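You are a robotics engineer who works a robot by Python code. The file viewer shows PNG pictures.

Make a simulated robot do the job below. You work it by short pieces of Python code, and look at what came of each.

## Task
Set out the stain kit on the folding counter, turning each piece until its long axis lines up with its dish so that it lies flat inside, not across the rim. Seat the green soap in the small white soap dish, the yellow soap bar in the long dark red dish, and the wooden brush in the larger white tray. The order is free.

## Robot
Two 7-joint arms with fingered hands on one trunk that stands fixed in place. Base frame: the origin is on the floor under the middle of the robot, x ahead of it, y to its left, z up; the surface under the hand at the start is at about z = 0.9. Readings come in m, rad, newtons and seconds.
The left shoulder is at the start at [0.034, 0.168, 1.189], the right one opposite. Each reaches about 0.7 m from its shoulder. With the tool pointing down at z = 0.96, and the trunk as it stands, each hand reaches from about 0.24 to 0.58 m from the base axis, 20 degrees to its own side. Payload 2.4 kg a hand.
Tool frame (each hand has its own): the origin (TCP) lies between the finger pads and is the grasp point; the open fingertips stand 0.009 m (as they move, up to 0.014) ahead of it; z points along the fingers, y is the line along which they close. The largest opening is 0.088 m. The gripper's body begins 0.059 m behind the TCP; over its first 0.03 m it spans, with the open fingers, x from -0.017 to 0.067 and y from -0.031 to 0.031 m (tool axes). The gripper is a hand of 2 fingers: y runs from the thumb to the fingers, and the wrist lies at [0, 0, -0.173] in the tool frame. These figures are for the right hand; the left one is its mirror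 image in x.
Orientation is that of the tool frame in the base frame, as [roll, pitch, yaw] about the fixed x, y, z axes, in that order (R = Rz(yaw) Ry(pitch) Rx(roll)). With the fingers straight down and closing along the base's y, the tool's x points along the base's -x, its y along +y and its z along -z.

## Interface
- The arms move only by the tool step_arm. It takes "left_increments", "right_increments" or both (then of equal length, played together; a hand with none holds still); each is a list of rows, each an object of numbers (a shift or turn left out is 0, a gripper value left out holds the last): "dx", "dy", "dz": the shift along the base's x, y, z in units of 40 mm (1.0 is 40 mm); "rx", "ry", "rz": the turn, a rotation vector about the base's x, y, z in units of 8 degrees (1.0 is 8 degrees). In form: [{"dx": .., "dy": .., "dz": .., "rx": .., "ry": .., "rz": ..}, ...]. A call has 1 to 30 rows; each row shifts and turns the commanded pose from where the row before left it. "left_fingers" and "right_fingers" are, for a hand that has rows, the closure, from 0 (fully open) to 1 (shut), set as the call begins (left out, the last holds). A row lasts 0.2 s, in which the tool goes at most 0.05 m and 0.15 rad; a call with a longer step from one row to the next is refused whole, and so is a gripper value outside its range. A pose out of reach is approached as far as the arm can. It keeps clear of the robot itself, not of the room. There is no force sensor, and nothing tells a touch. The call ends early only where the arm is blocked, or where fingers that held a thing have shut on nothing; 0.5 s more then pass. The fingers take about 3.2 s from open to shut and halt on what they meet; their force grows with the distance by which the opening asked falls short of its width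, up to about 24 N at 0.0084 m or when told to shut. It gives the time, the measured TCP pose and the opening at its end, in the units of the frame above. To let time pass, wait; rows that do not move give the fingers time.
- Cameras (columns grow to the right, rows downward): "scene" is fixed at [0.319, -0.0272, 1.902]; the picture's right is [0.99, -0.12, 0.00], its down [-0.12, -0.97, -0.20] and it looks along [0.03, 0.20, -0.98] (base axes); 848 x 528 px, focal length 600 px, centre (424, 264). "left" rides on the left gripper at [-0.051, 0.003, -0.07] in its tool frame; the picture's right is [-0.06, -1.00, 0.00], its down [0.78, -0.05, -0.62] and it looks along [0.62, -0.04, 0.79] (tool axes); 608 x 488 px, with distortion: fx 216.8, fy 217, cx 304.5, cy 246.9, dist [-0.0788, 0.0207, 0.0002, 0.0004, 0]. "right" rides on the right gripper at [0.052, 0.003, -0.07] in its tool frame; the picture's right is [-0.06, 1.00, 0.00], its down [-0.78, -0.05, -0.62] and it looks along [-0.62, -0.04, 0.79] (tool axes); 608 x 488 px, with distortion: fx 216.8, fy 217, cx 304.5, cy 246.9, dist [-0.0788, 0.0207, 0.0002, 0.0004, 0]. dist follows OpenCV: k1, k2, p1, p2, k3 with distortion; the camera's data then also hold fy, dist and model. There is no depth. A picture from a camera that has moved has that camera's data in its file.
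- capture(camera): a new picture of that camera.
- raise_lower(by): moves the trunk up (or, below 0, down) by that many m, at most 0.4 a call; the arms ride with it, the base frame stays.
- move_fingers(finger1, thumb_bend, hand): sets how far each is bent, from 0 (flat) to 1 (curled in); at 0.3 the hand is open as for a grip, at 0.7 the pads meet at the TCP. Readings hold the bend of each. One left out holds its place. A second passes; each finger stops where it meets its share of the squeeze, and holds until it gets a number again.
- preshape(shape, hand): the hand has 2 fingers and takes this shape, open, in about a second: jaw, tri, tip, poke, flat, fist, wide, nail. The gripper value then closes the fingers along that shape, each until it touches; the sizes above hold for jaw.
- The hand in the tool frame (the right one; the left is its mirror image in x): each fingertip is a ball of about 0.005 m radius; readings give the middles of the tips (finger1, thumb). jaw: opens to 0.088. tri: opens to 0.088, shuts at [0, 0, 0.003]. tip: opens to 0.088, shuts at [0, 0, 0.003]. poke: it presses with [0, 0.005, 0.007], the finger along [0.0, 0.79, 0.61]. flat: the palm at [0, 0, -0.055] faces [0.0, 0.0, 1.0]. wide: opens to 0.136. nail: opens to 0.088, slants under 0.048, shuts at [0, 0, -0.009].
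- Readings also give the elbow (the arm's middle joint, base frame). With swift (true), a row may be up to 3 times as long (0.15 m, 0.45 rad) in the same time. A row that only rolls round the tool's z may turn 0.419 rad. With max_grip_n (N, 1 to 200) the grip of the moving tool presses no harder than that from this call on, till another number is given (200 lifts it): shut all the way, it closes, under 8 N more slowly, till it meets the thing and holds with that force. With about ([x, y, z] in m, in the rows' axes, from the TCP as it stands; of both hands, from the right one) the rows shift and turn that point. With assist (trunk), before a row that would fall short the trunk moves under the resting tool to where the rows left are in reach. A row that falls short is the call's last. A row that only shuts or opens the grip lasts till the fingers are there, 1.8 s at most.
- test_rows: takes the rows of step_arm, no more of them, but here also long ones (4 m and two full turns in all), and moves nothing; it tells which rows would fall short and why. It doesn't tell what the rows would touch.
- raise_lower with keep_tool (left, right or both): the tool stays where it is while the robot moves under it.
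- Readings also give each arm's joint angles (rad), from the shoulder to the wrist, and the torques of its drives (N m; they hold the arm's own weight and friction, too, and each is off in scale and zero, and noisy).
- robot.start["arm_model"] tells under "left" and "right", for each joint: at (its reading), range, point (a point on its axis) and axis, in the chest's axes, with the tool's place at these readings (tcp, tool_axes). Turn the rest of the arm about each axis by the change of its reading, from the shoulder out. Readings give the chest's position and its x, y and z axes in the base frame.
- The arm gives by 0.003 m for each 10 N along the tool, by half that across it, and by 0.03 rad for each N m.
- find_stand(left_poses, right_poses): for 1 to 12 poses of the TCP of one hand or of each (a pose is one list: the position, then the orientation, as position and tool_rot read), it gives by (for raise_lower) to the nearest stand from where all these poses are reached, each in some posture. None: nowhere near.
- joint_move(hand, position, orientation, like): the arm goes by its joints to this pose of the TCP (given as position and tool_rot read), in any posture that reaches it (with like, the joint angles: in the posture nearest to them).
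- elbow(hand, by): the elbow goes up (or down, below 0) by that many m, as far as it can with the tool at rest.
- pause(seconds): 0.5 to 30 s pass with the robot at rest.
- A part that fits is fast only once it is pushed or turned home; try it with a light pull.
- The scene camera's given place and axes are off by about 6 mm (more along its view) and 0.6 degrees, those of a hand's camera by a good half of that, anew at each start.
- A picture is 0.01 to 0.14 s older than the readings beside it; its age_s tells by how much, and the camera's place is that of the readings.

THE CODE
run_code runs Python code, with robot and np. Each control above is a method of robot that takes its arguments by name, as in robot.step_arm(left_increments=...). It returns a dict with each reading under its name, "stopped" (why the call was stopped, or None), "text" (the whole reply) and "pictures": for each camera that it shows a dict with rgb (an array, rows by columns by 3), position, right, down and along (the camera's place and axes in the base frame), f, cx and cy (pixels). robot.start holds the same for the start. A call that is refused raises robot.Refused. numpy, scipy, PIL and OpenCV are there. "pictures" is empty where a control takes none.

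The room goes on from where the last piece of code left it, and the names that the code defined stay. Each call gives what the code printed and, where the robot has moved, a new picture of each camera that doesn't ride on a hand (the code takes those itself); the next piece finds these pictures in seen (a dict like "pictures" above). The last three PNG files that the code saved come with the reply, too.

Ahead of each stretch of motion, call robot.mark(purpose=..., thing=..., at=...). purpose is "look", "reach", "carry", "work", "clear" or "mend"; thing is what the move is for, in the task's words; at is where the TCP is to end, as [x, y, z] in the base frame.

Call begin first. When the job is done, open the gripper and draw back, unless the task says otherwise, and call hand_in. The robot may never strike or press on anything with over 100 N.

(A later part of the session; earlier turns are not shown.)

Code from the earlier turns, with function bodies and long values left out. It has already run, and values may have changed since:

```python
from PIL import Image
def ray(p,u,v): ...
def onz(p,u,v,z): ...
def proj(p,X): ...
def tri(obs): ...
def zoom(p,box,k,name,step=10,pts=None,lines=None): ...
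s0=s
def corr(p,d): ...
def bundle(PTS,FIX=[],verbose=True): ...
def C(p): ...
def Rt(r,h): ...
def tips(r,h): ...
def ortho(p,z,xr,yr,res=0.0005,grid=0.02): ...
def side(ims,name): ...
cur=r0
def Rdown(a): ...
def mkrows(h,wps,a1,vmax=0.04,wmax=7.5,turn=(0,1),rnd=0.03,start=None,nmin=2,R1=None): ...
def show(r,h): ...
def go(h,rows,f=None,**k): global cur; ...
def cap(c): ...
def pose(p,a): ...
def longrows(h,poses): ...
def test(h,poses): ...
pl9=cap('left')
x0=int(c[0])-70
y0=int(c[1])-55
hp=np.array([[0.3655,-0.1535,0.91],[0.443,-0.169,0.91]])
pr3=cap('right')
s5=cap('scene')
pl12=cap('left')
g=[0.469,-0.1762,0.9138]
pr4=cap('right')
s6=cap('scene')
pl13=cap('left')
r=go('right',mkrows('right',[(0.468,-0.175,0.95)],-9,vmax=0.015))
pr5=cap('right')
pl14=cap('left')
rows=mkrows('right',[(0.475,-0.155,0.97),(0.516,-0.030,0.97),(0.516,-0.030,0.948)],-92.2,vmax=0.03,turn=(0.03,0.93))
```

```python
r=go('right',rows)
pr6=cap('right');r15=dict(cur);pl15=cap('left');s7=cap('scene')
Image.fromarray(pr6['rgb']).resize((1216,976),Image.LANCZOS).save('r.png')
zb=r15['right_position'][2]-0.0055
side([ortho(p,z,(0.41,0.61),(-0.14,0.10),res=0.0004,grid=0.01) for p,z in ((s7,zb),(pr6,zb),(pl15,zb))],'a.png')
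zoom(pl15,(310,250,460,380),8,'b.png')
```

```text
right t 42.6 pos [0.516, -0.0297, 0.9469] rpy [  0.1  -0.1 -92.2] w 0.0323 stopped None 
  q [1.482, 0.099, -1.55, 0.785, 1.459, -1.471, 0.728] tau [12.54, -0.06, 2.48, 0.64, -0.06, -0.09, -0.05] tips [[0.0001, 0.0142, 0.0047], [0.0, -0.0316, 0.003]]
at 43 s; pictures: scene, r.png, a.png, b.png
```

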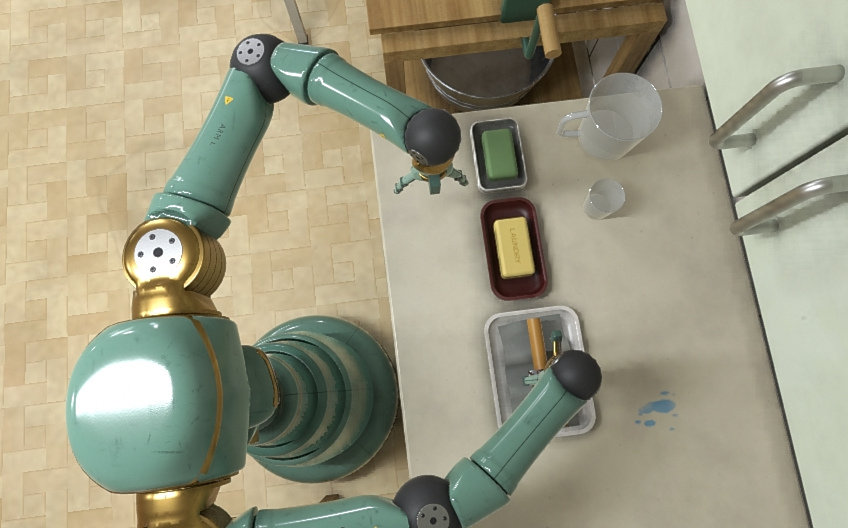

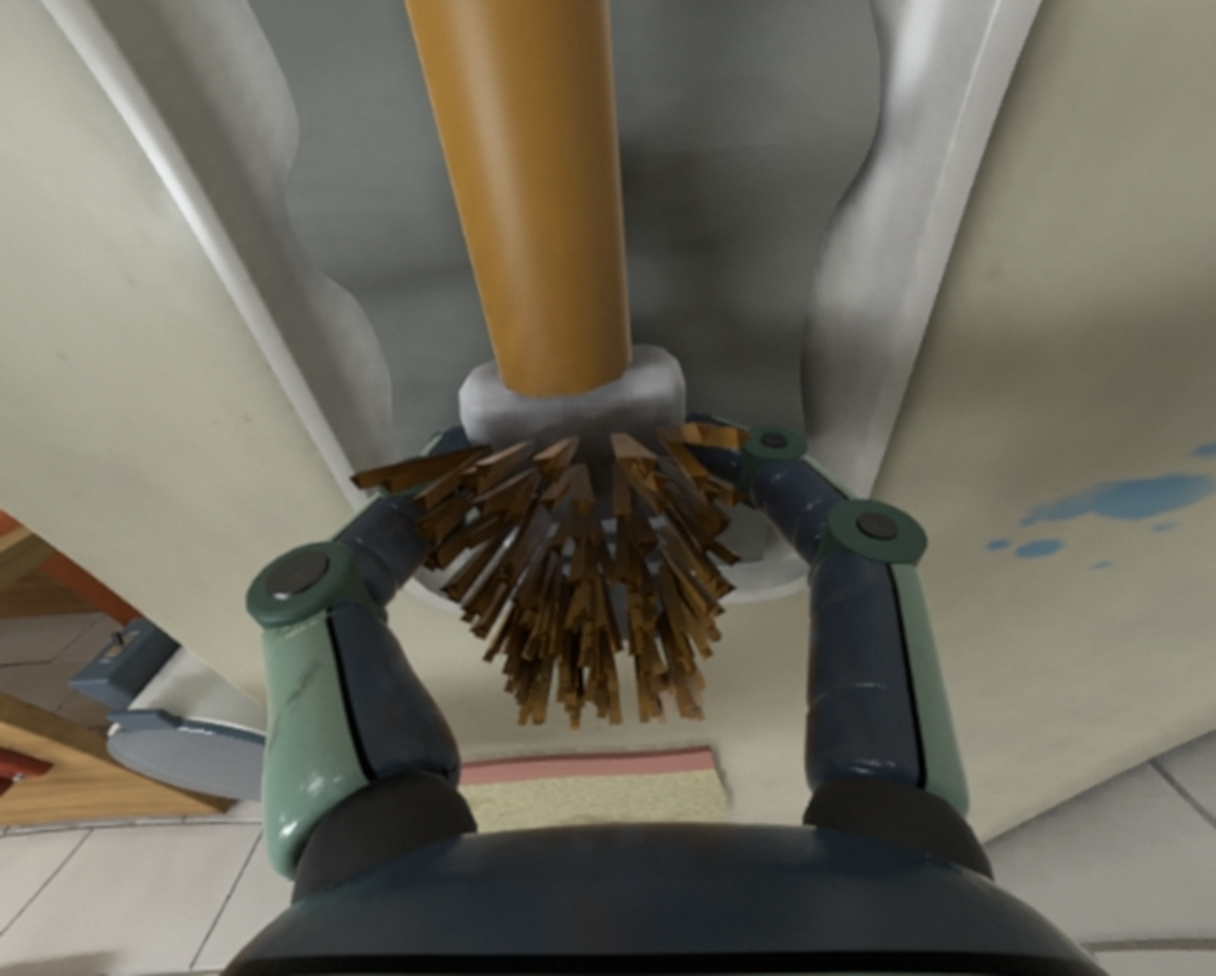

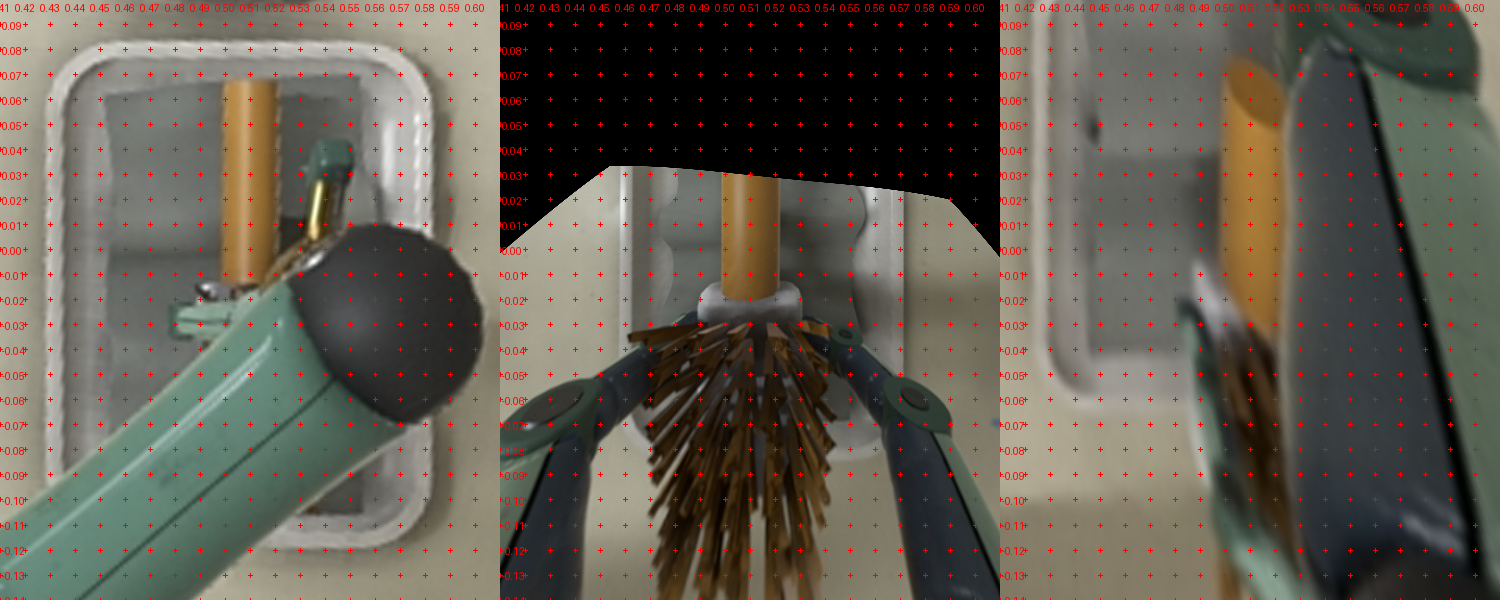

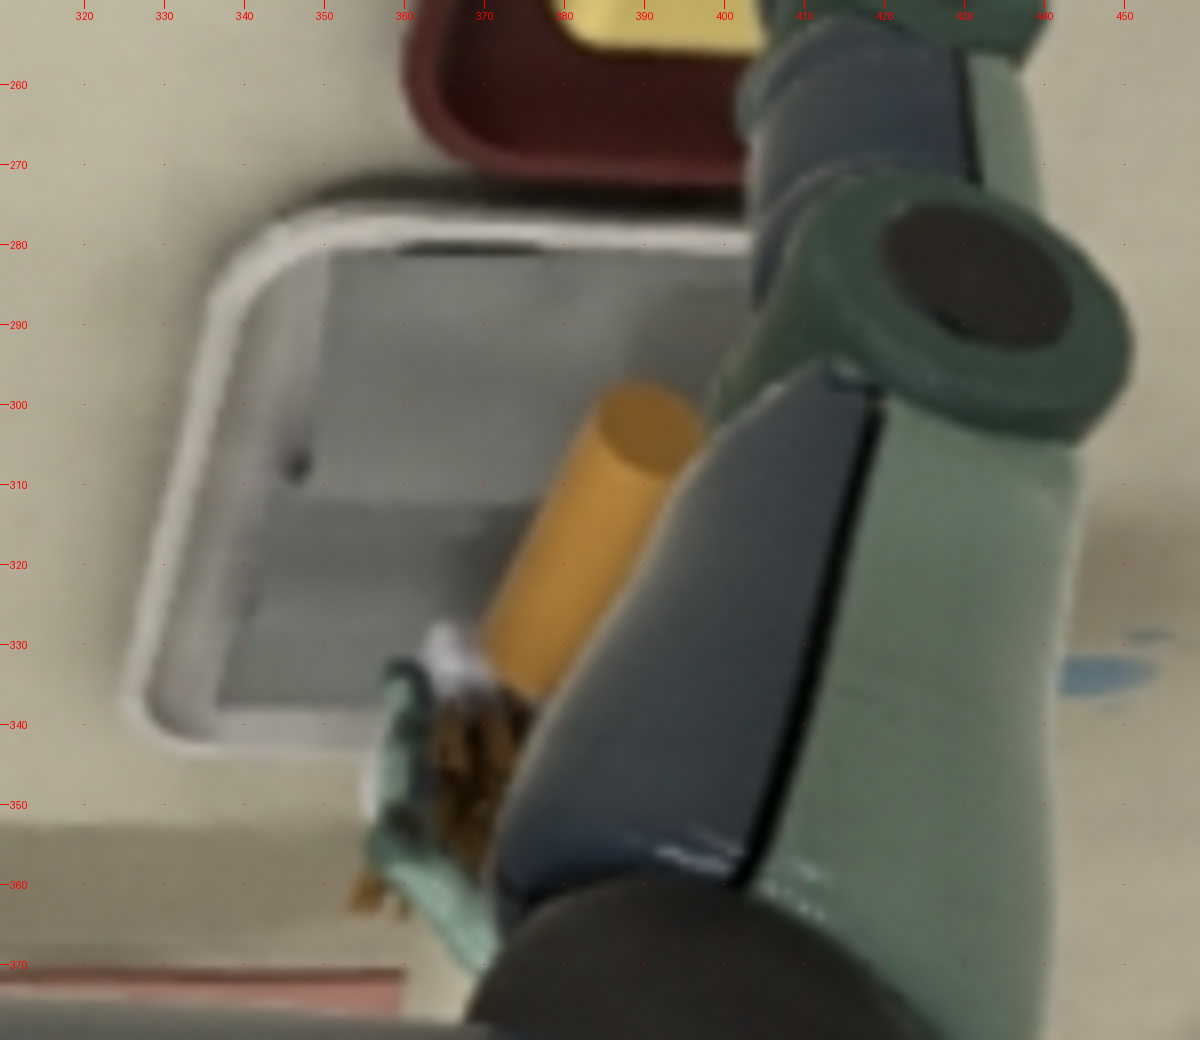

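```python
r=go('right',mkrows('right',[(0.516,-0.031,0.929)],-92.2,vmax=0.008,start=((0.516,-0.0298,0.9474),-92.2)))
pr7=cap('right');r16=dict(cur);pl16=cap('left');s8=cap('scene')
Image.fromarray(pr7['rgb']).resize((1216,976),Image.LANCZOS).save('r.png')
zoom(pl16,(310,250,460,380),8,'b.png')
```

```text
right t 43.7 pos [0.5162, -0.031, 0.9294] rpy [  0.1  -0.1 -92.1] w 0.0323 stopped None 
  q [1.445, 0.091, -1.555, 0.759, 1.442, -1.438, 0.71] tau [12.6, -0.68, 2.42, 0.45, -0.05, -0.06, -0.09] tips [[0.0001, 0.0142, 0.0047], [0.0, -0.0316, 0.003]]
at 44 s; pictures: scene, r.png, b.png
```

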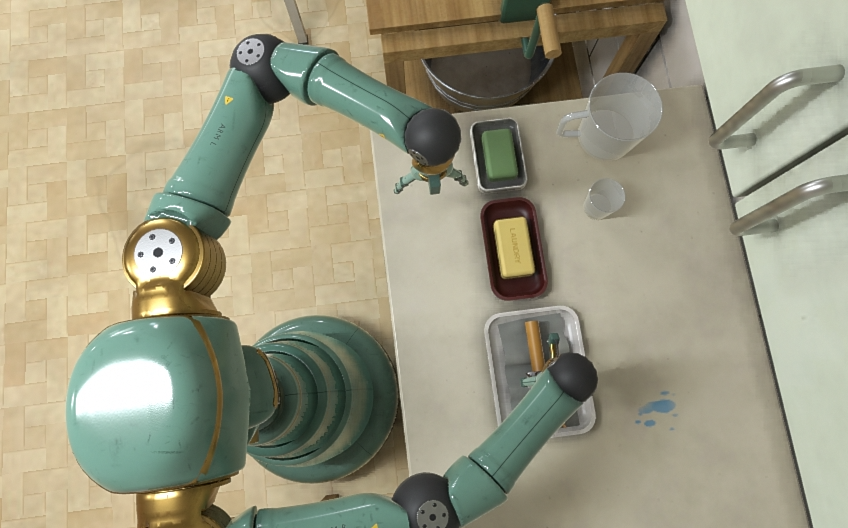

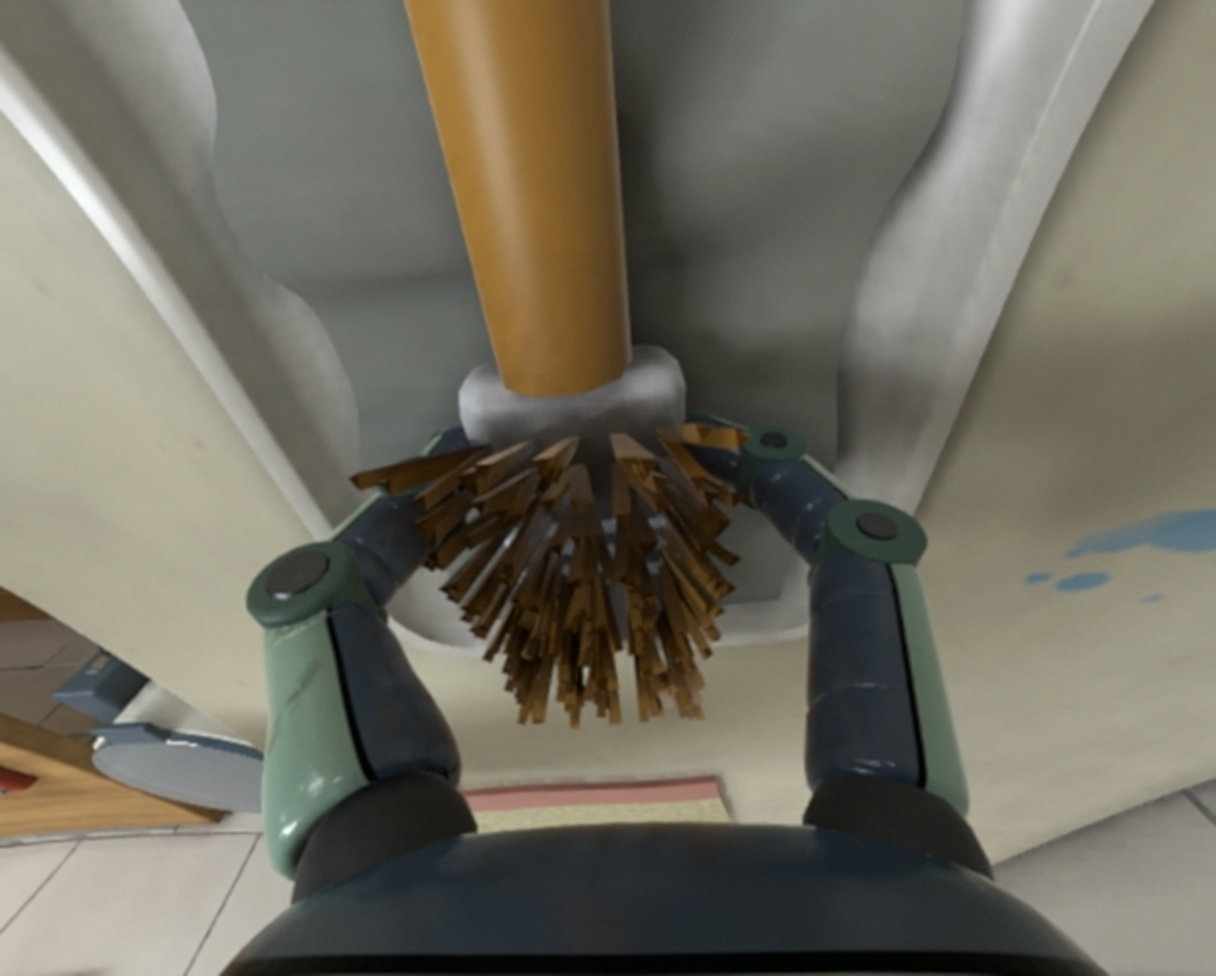

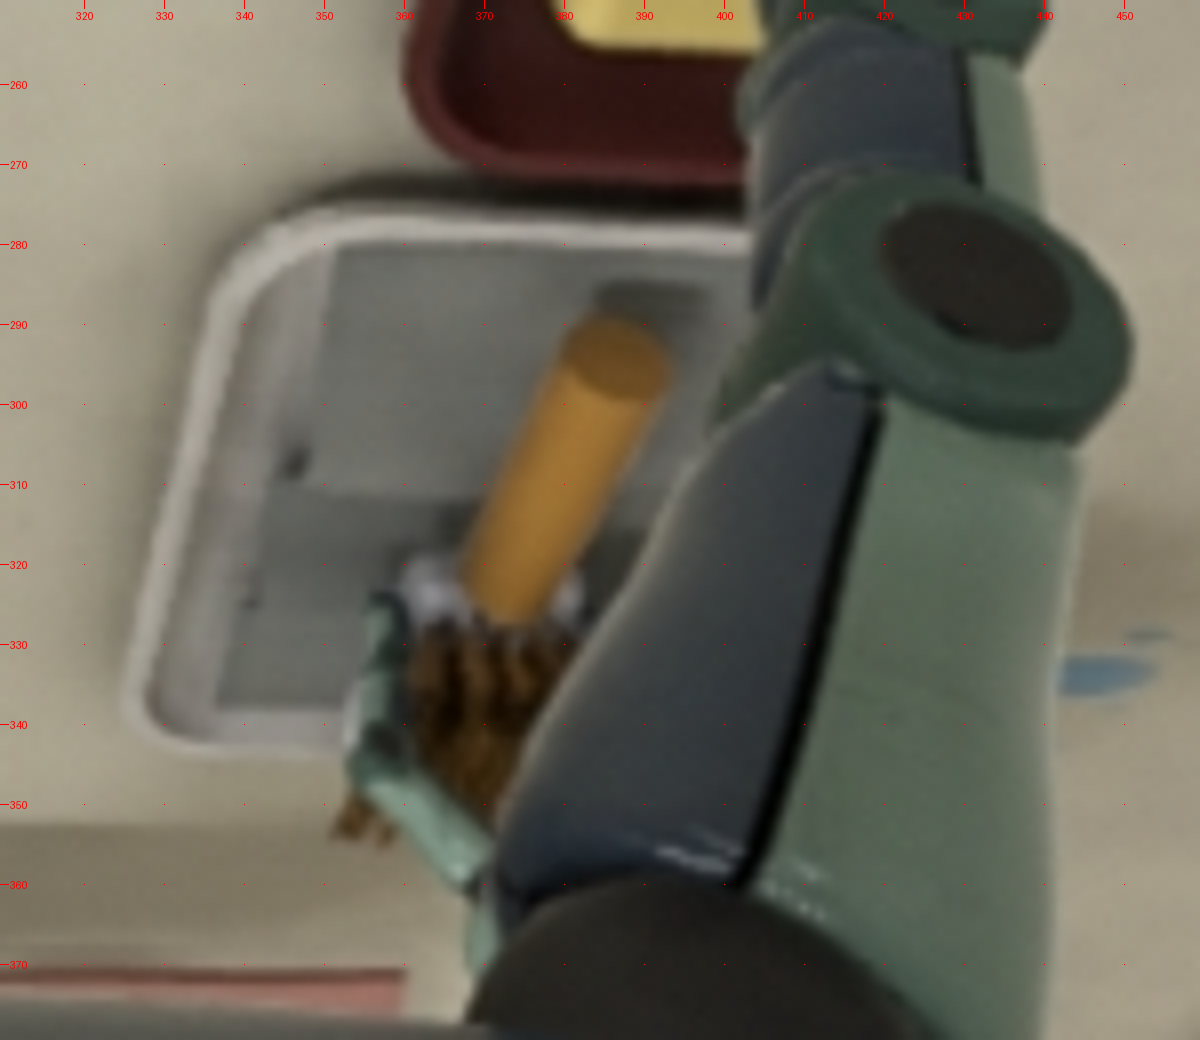

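```python
r=go('right',[{'dz':-0.004/.04},{'dz':-0.004/.04},{'dz':-0.002/.04}])
pr8=cap('right');r17=dict(cur);pl17=cap('left');s9=cap('scene')
Image.fromarray(pr8['rgb']).resize((1216,976),Image.LANCZOS).save('r.png')
zoom(pl17,(310,250,460,380),8,'b.png')
```

```text
right t 44.8 pos [0.5162, -0.0298, 0.9195] rpy [  0.   -0.1 -92.2] w 0.0323 stopped None 
  q [1.426, 0.072, -1.557, 0.721, 1.433, -1.419, 0.693] tau [12.5, 0.01, 2.37, 0.74, -0.03, -0.05, -0.11] tips [[0.0001, 0.0142, 0.0047], [0.0, -0.0316, 0.003]]
at 45 s; pictures: scene, r.png, b.png
```

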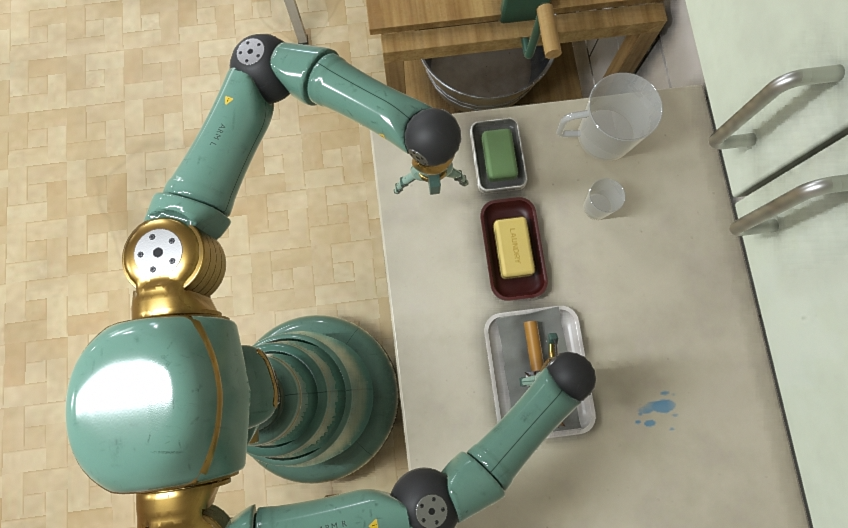

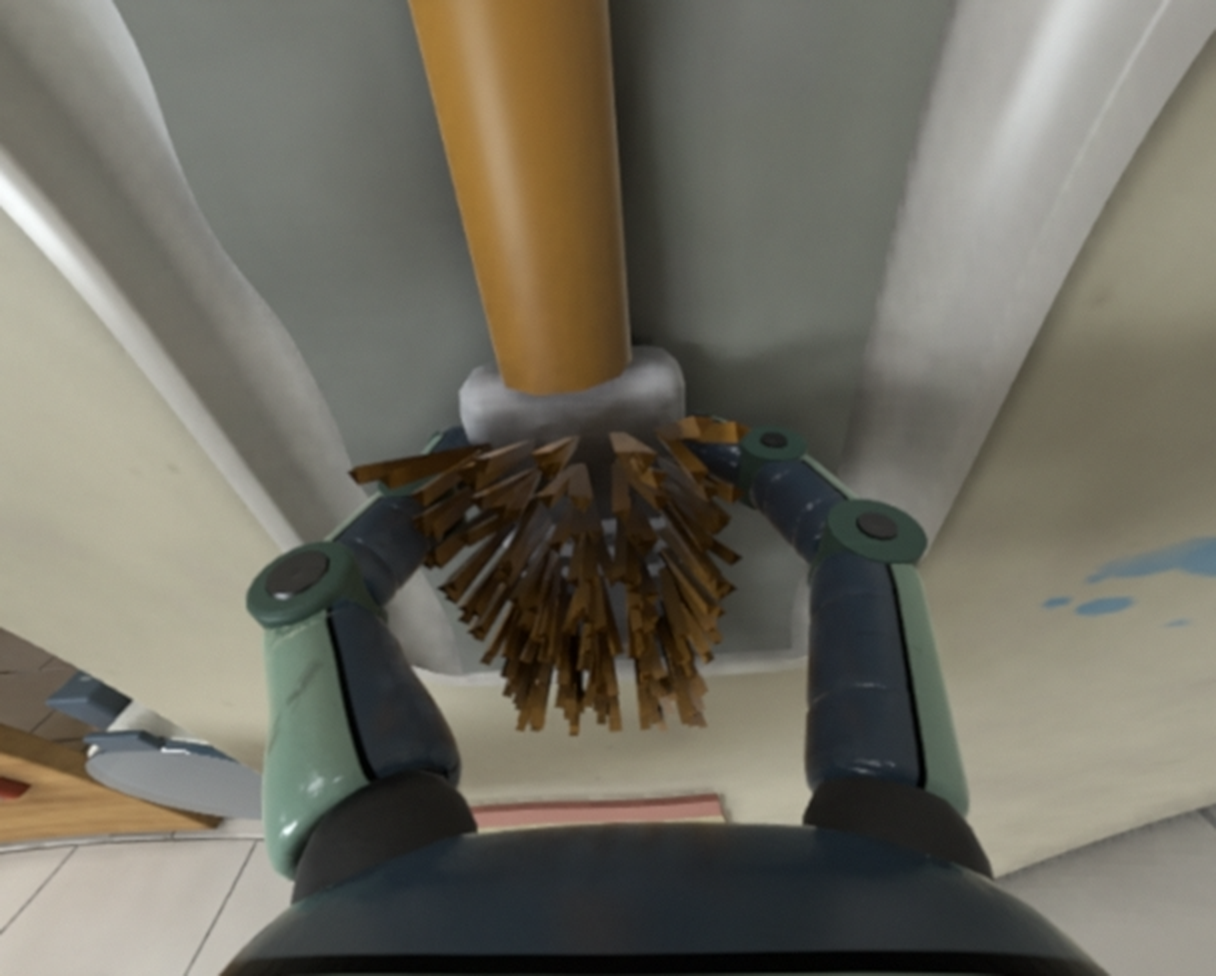

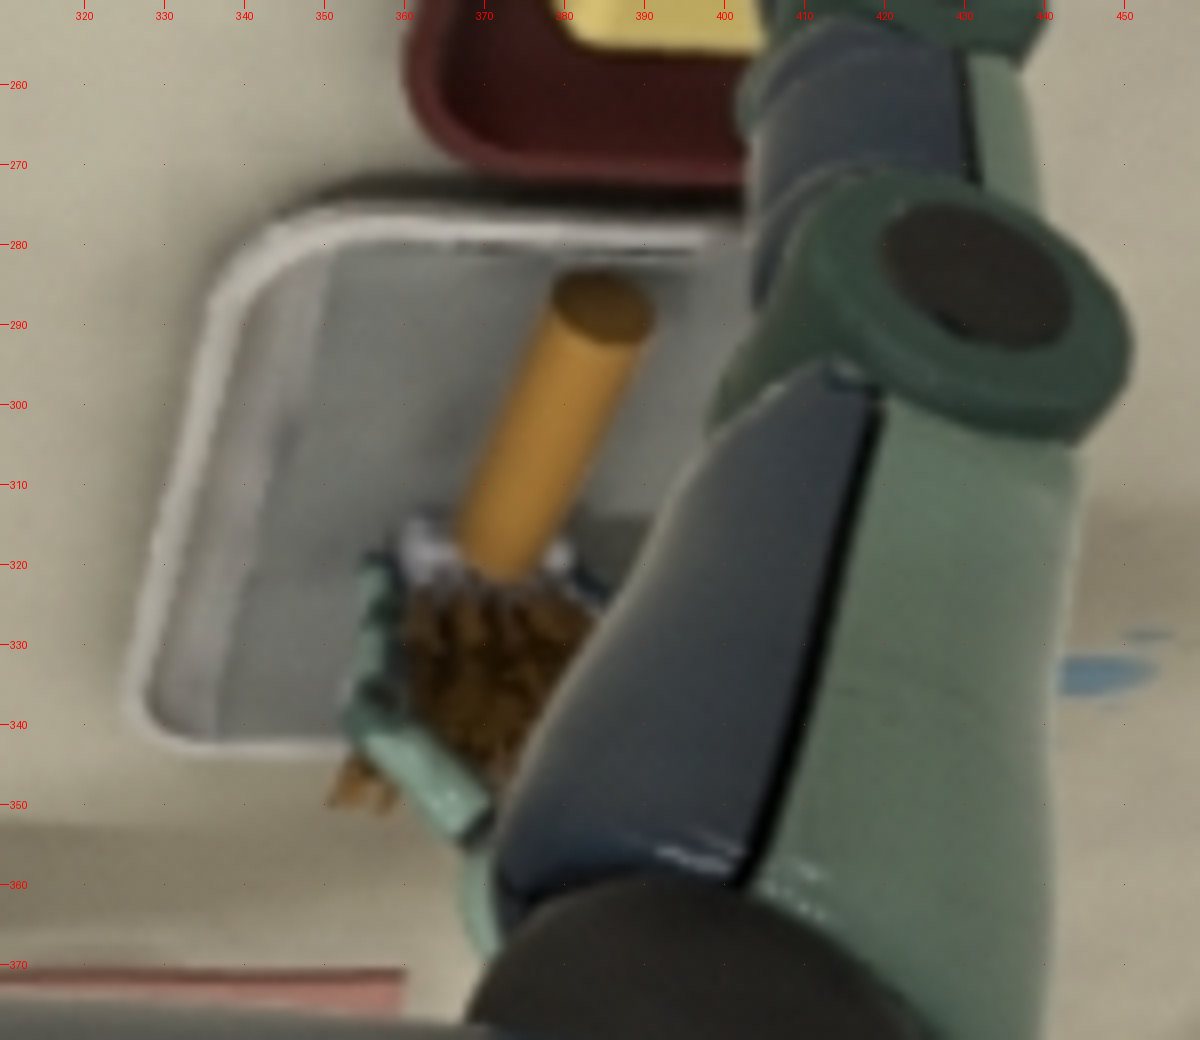

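```python
robot.mark(purpose='clear',thing='wooden brush',at=[0.39,-0.14,1.07])
r=go('right',[{}],f=0.08)
p=cap('right');Image.fromarray(p['rgb']).save('c.png')
if r['right_gripper_width']>0.074:
    r=go('right',mkrows('right',[(0.514,-0.030,1.0),(0.39,-0.14,1.07)],-92.2,vmax=0.04,rnd=0.035))
sf=cap('scene');plf=cap('left');prf=cap('right')
side([ortho(q,0.916,(0.40,0.76),(-0.15,0.47),res=0.0005,grid=0.02) for q in (s0,sf)],'a.png')
zoom(plf,(280,0,608,380),3,'b.png',step=20)
```

```text
right t 46.0 pos [0.5162, -0.0303, 0.9193] rpy [  0.   -0.1 -92.1] w 0.0815 stopped None 
  q [1.426, 0.073, -1.555, 0.721, 1.433, -1.419, 0.693] tau [12.61, -0.44, 2.27, 0.49, -0.05, -0.08, -0.07] tips [[-0.0006, 0.0459, 0.0042], [-0.0002, -0.0459, 0.0026]]
right t 48.7 pos [0.3894, -0.1379, 1.0706] rpy [  0.   -0.1 -92.2] w 0.0814 stopped None 
  q [1.684, 0.791, -1.438, 1.848, 1.653, -1.726, 1.103] tau [9.24, -0.71, 3.3, -0.32, -0.07, -0.02, -0.07] tips [[-0.0006, 0.0459, 0.0042], [-0.0002, -0.0459, 0.0026]]
at 49 s; pictures: scene, c.png, a.png, b.png
```

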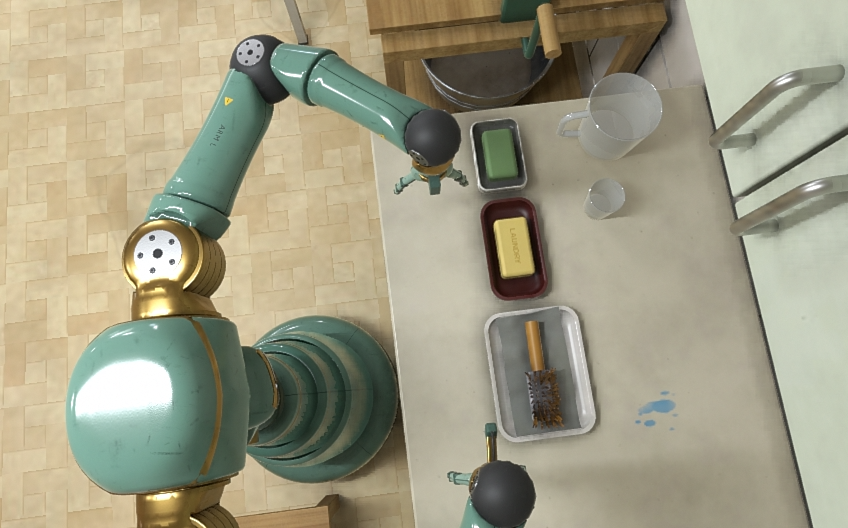

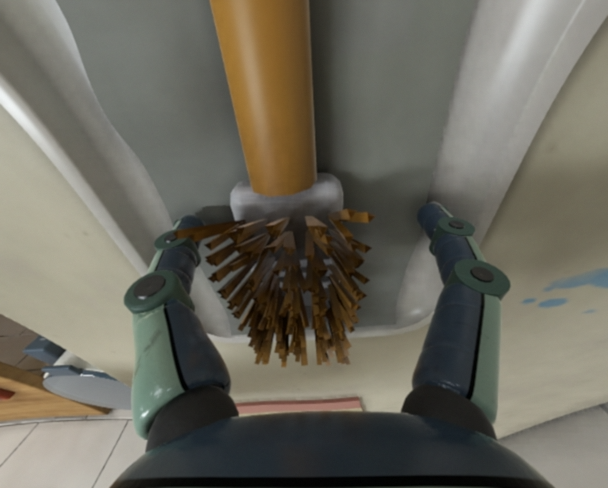

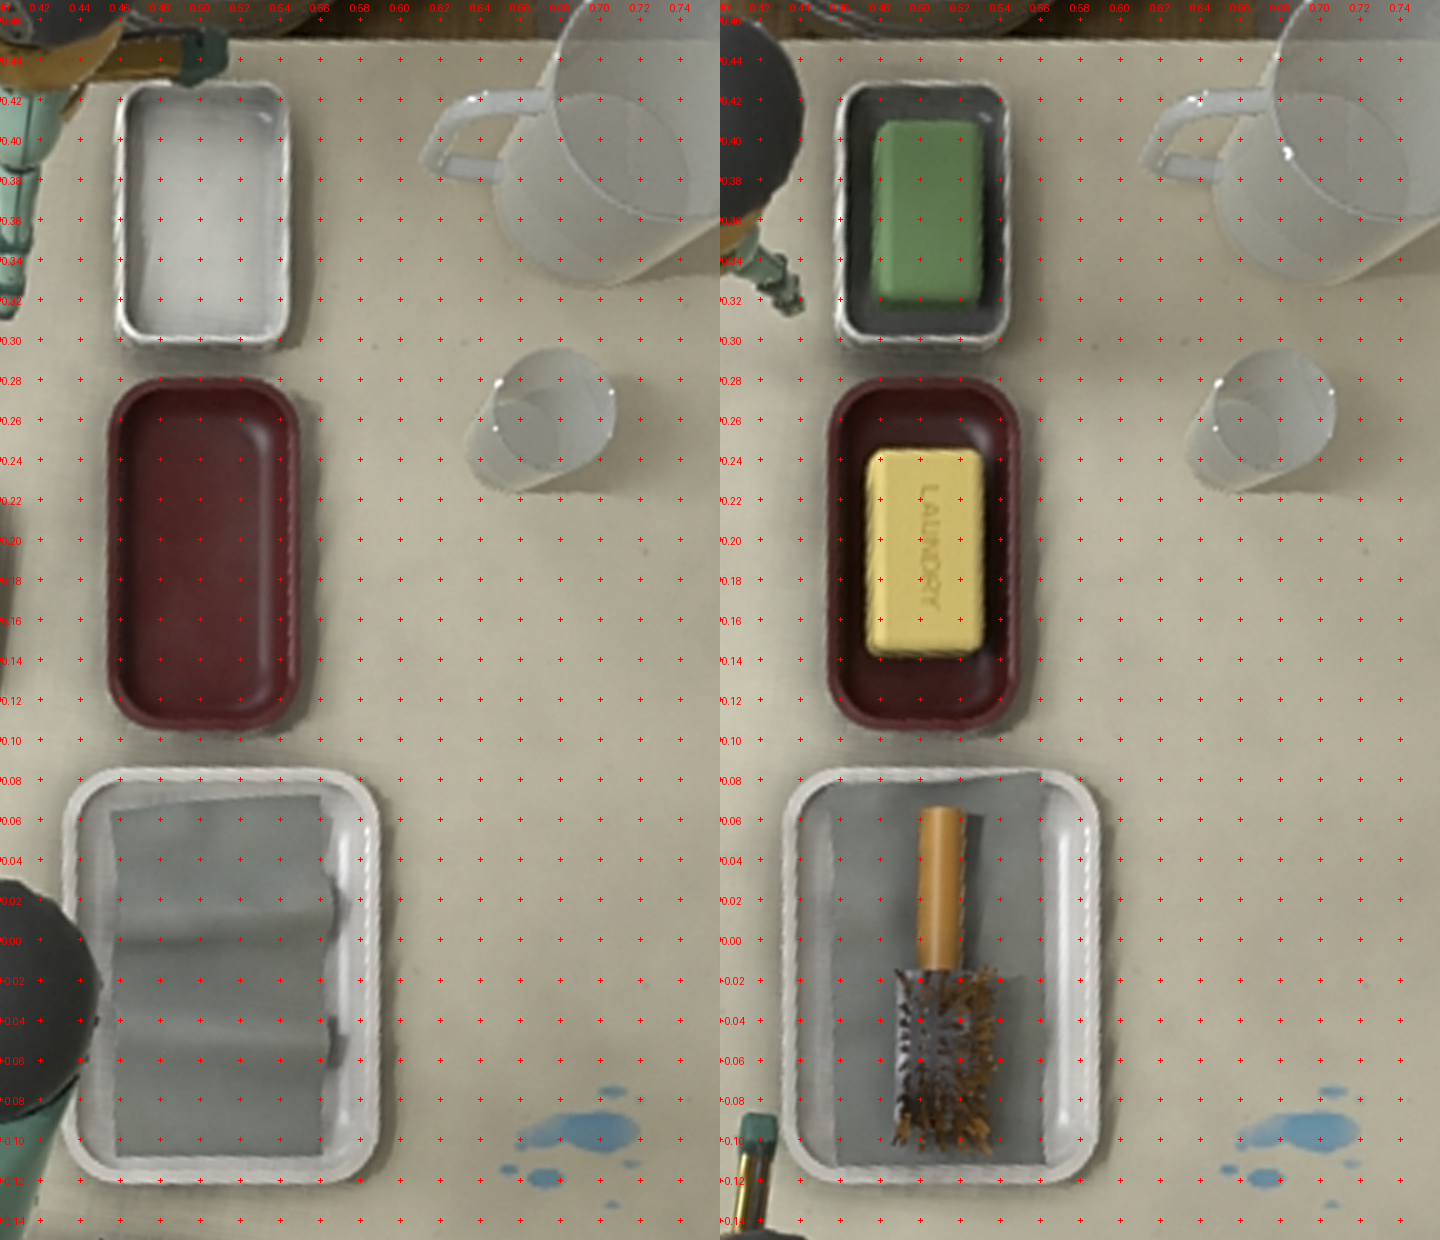

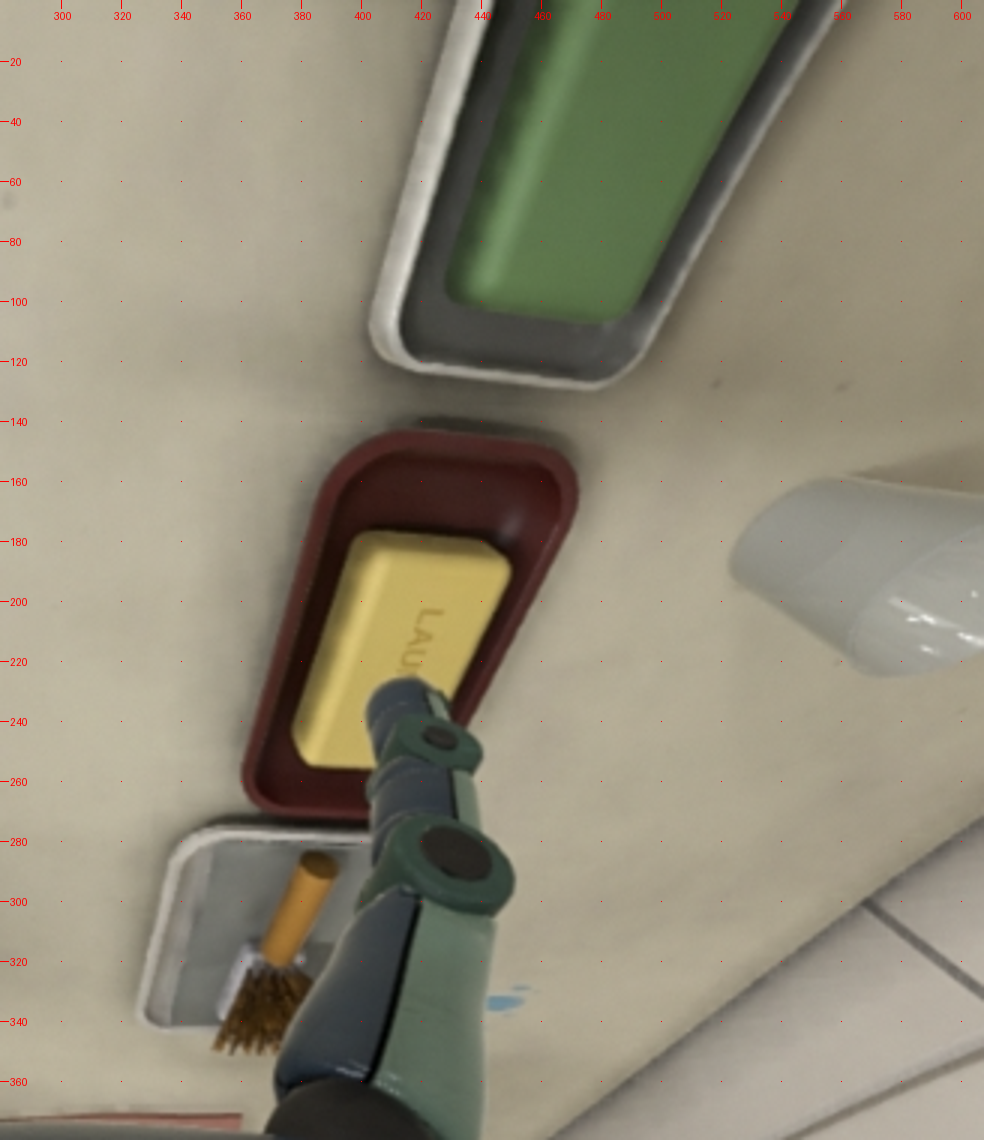

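```python
u=proj(C(sf),[0.5105,0.0665,0.916])[0]
print('brush end',tri([(C(sf),*u),(C(plf),385,287.8)]))
print('yellow L',tri([(C(pl9),301.5+3.5,140.5),(C(plf),418,203)]))
side([ortho(q,0.929,(0.44,0.56),(0.09,0.44),res=0.0004,grid=0.02) for q in (sf,plf,pl9)],'a.png')
```

```text
brush end (array([0.51028581, 0.06648249, 0.91527738]), [0.0004, 0.0004])
yellow L (array([0.50023317, 0.22109711, 0.92464305]), [0.001, 0.001])
at 49 s; pictures: a.png
```

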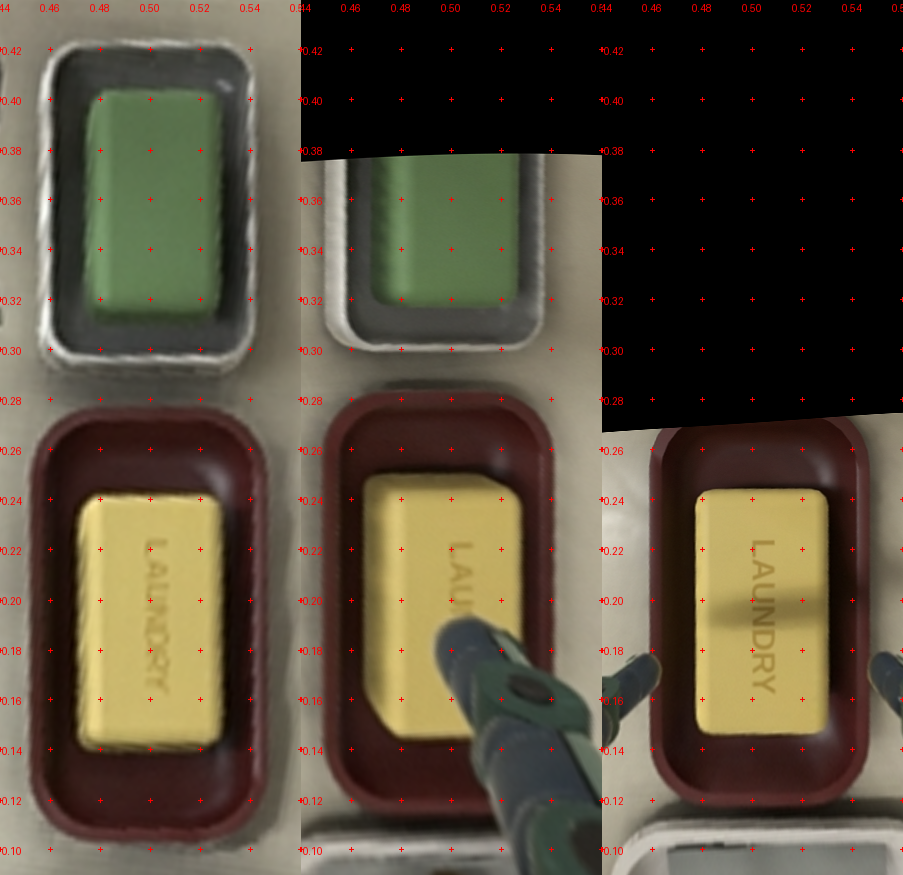

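Request:
hand_in()

```text
Handed in.
```

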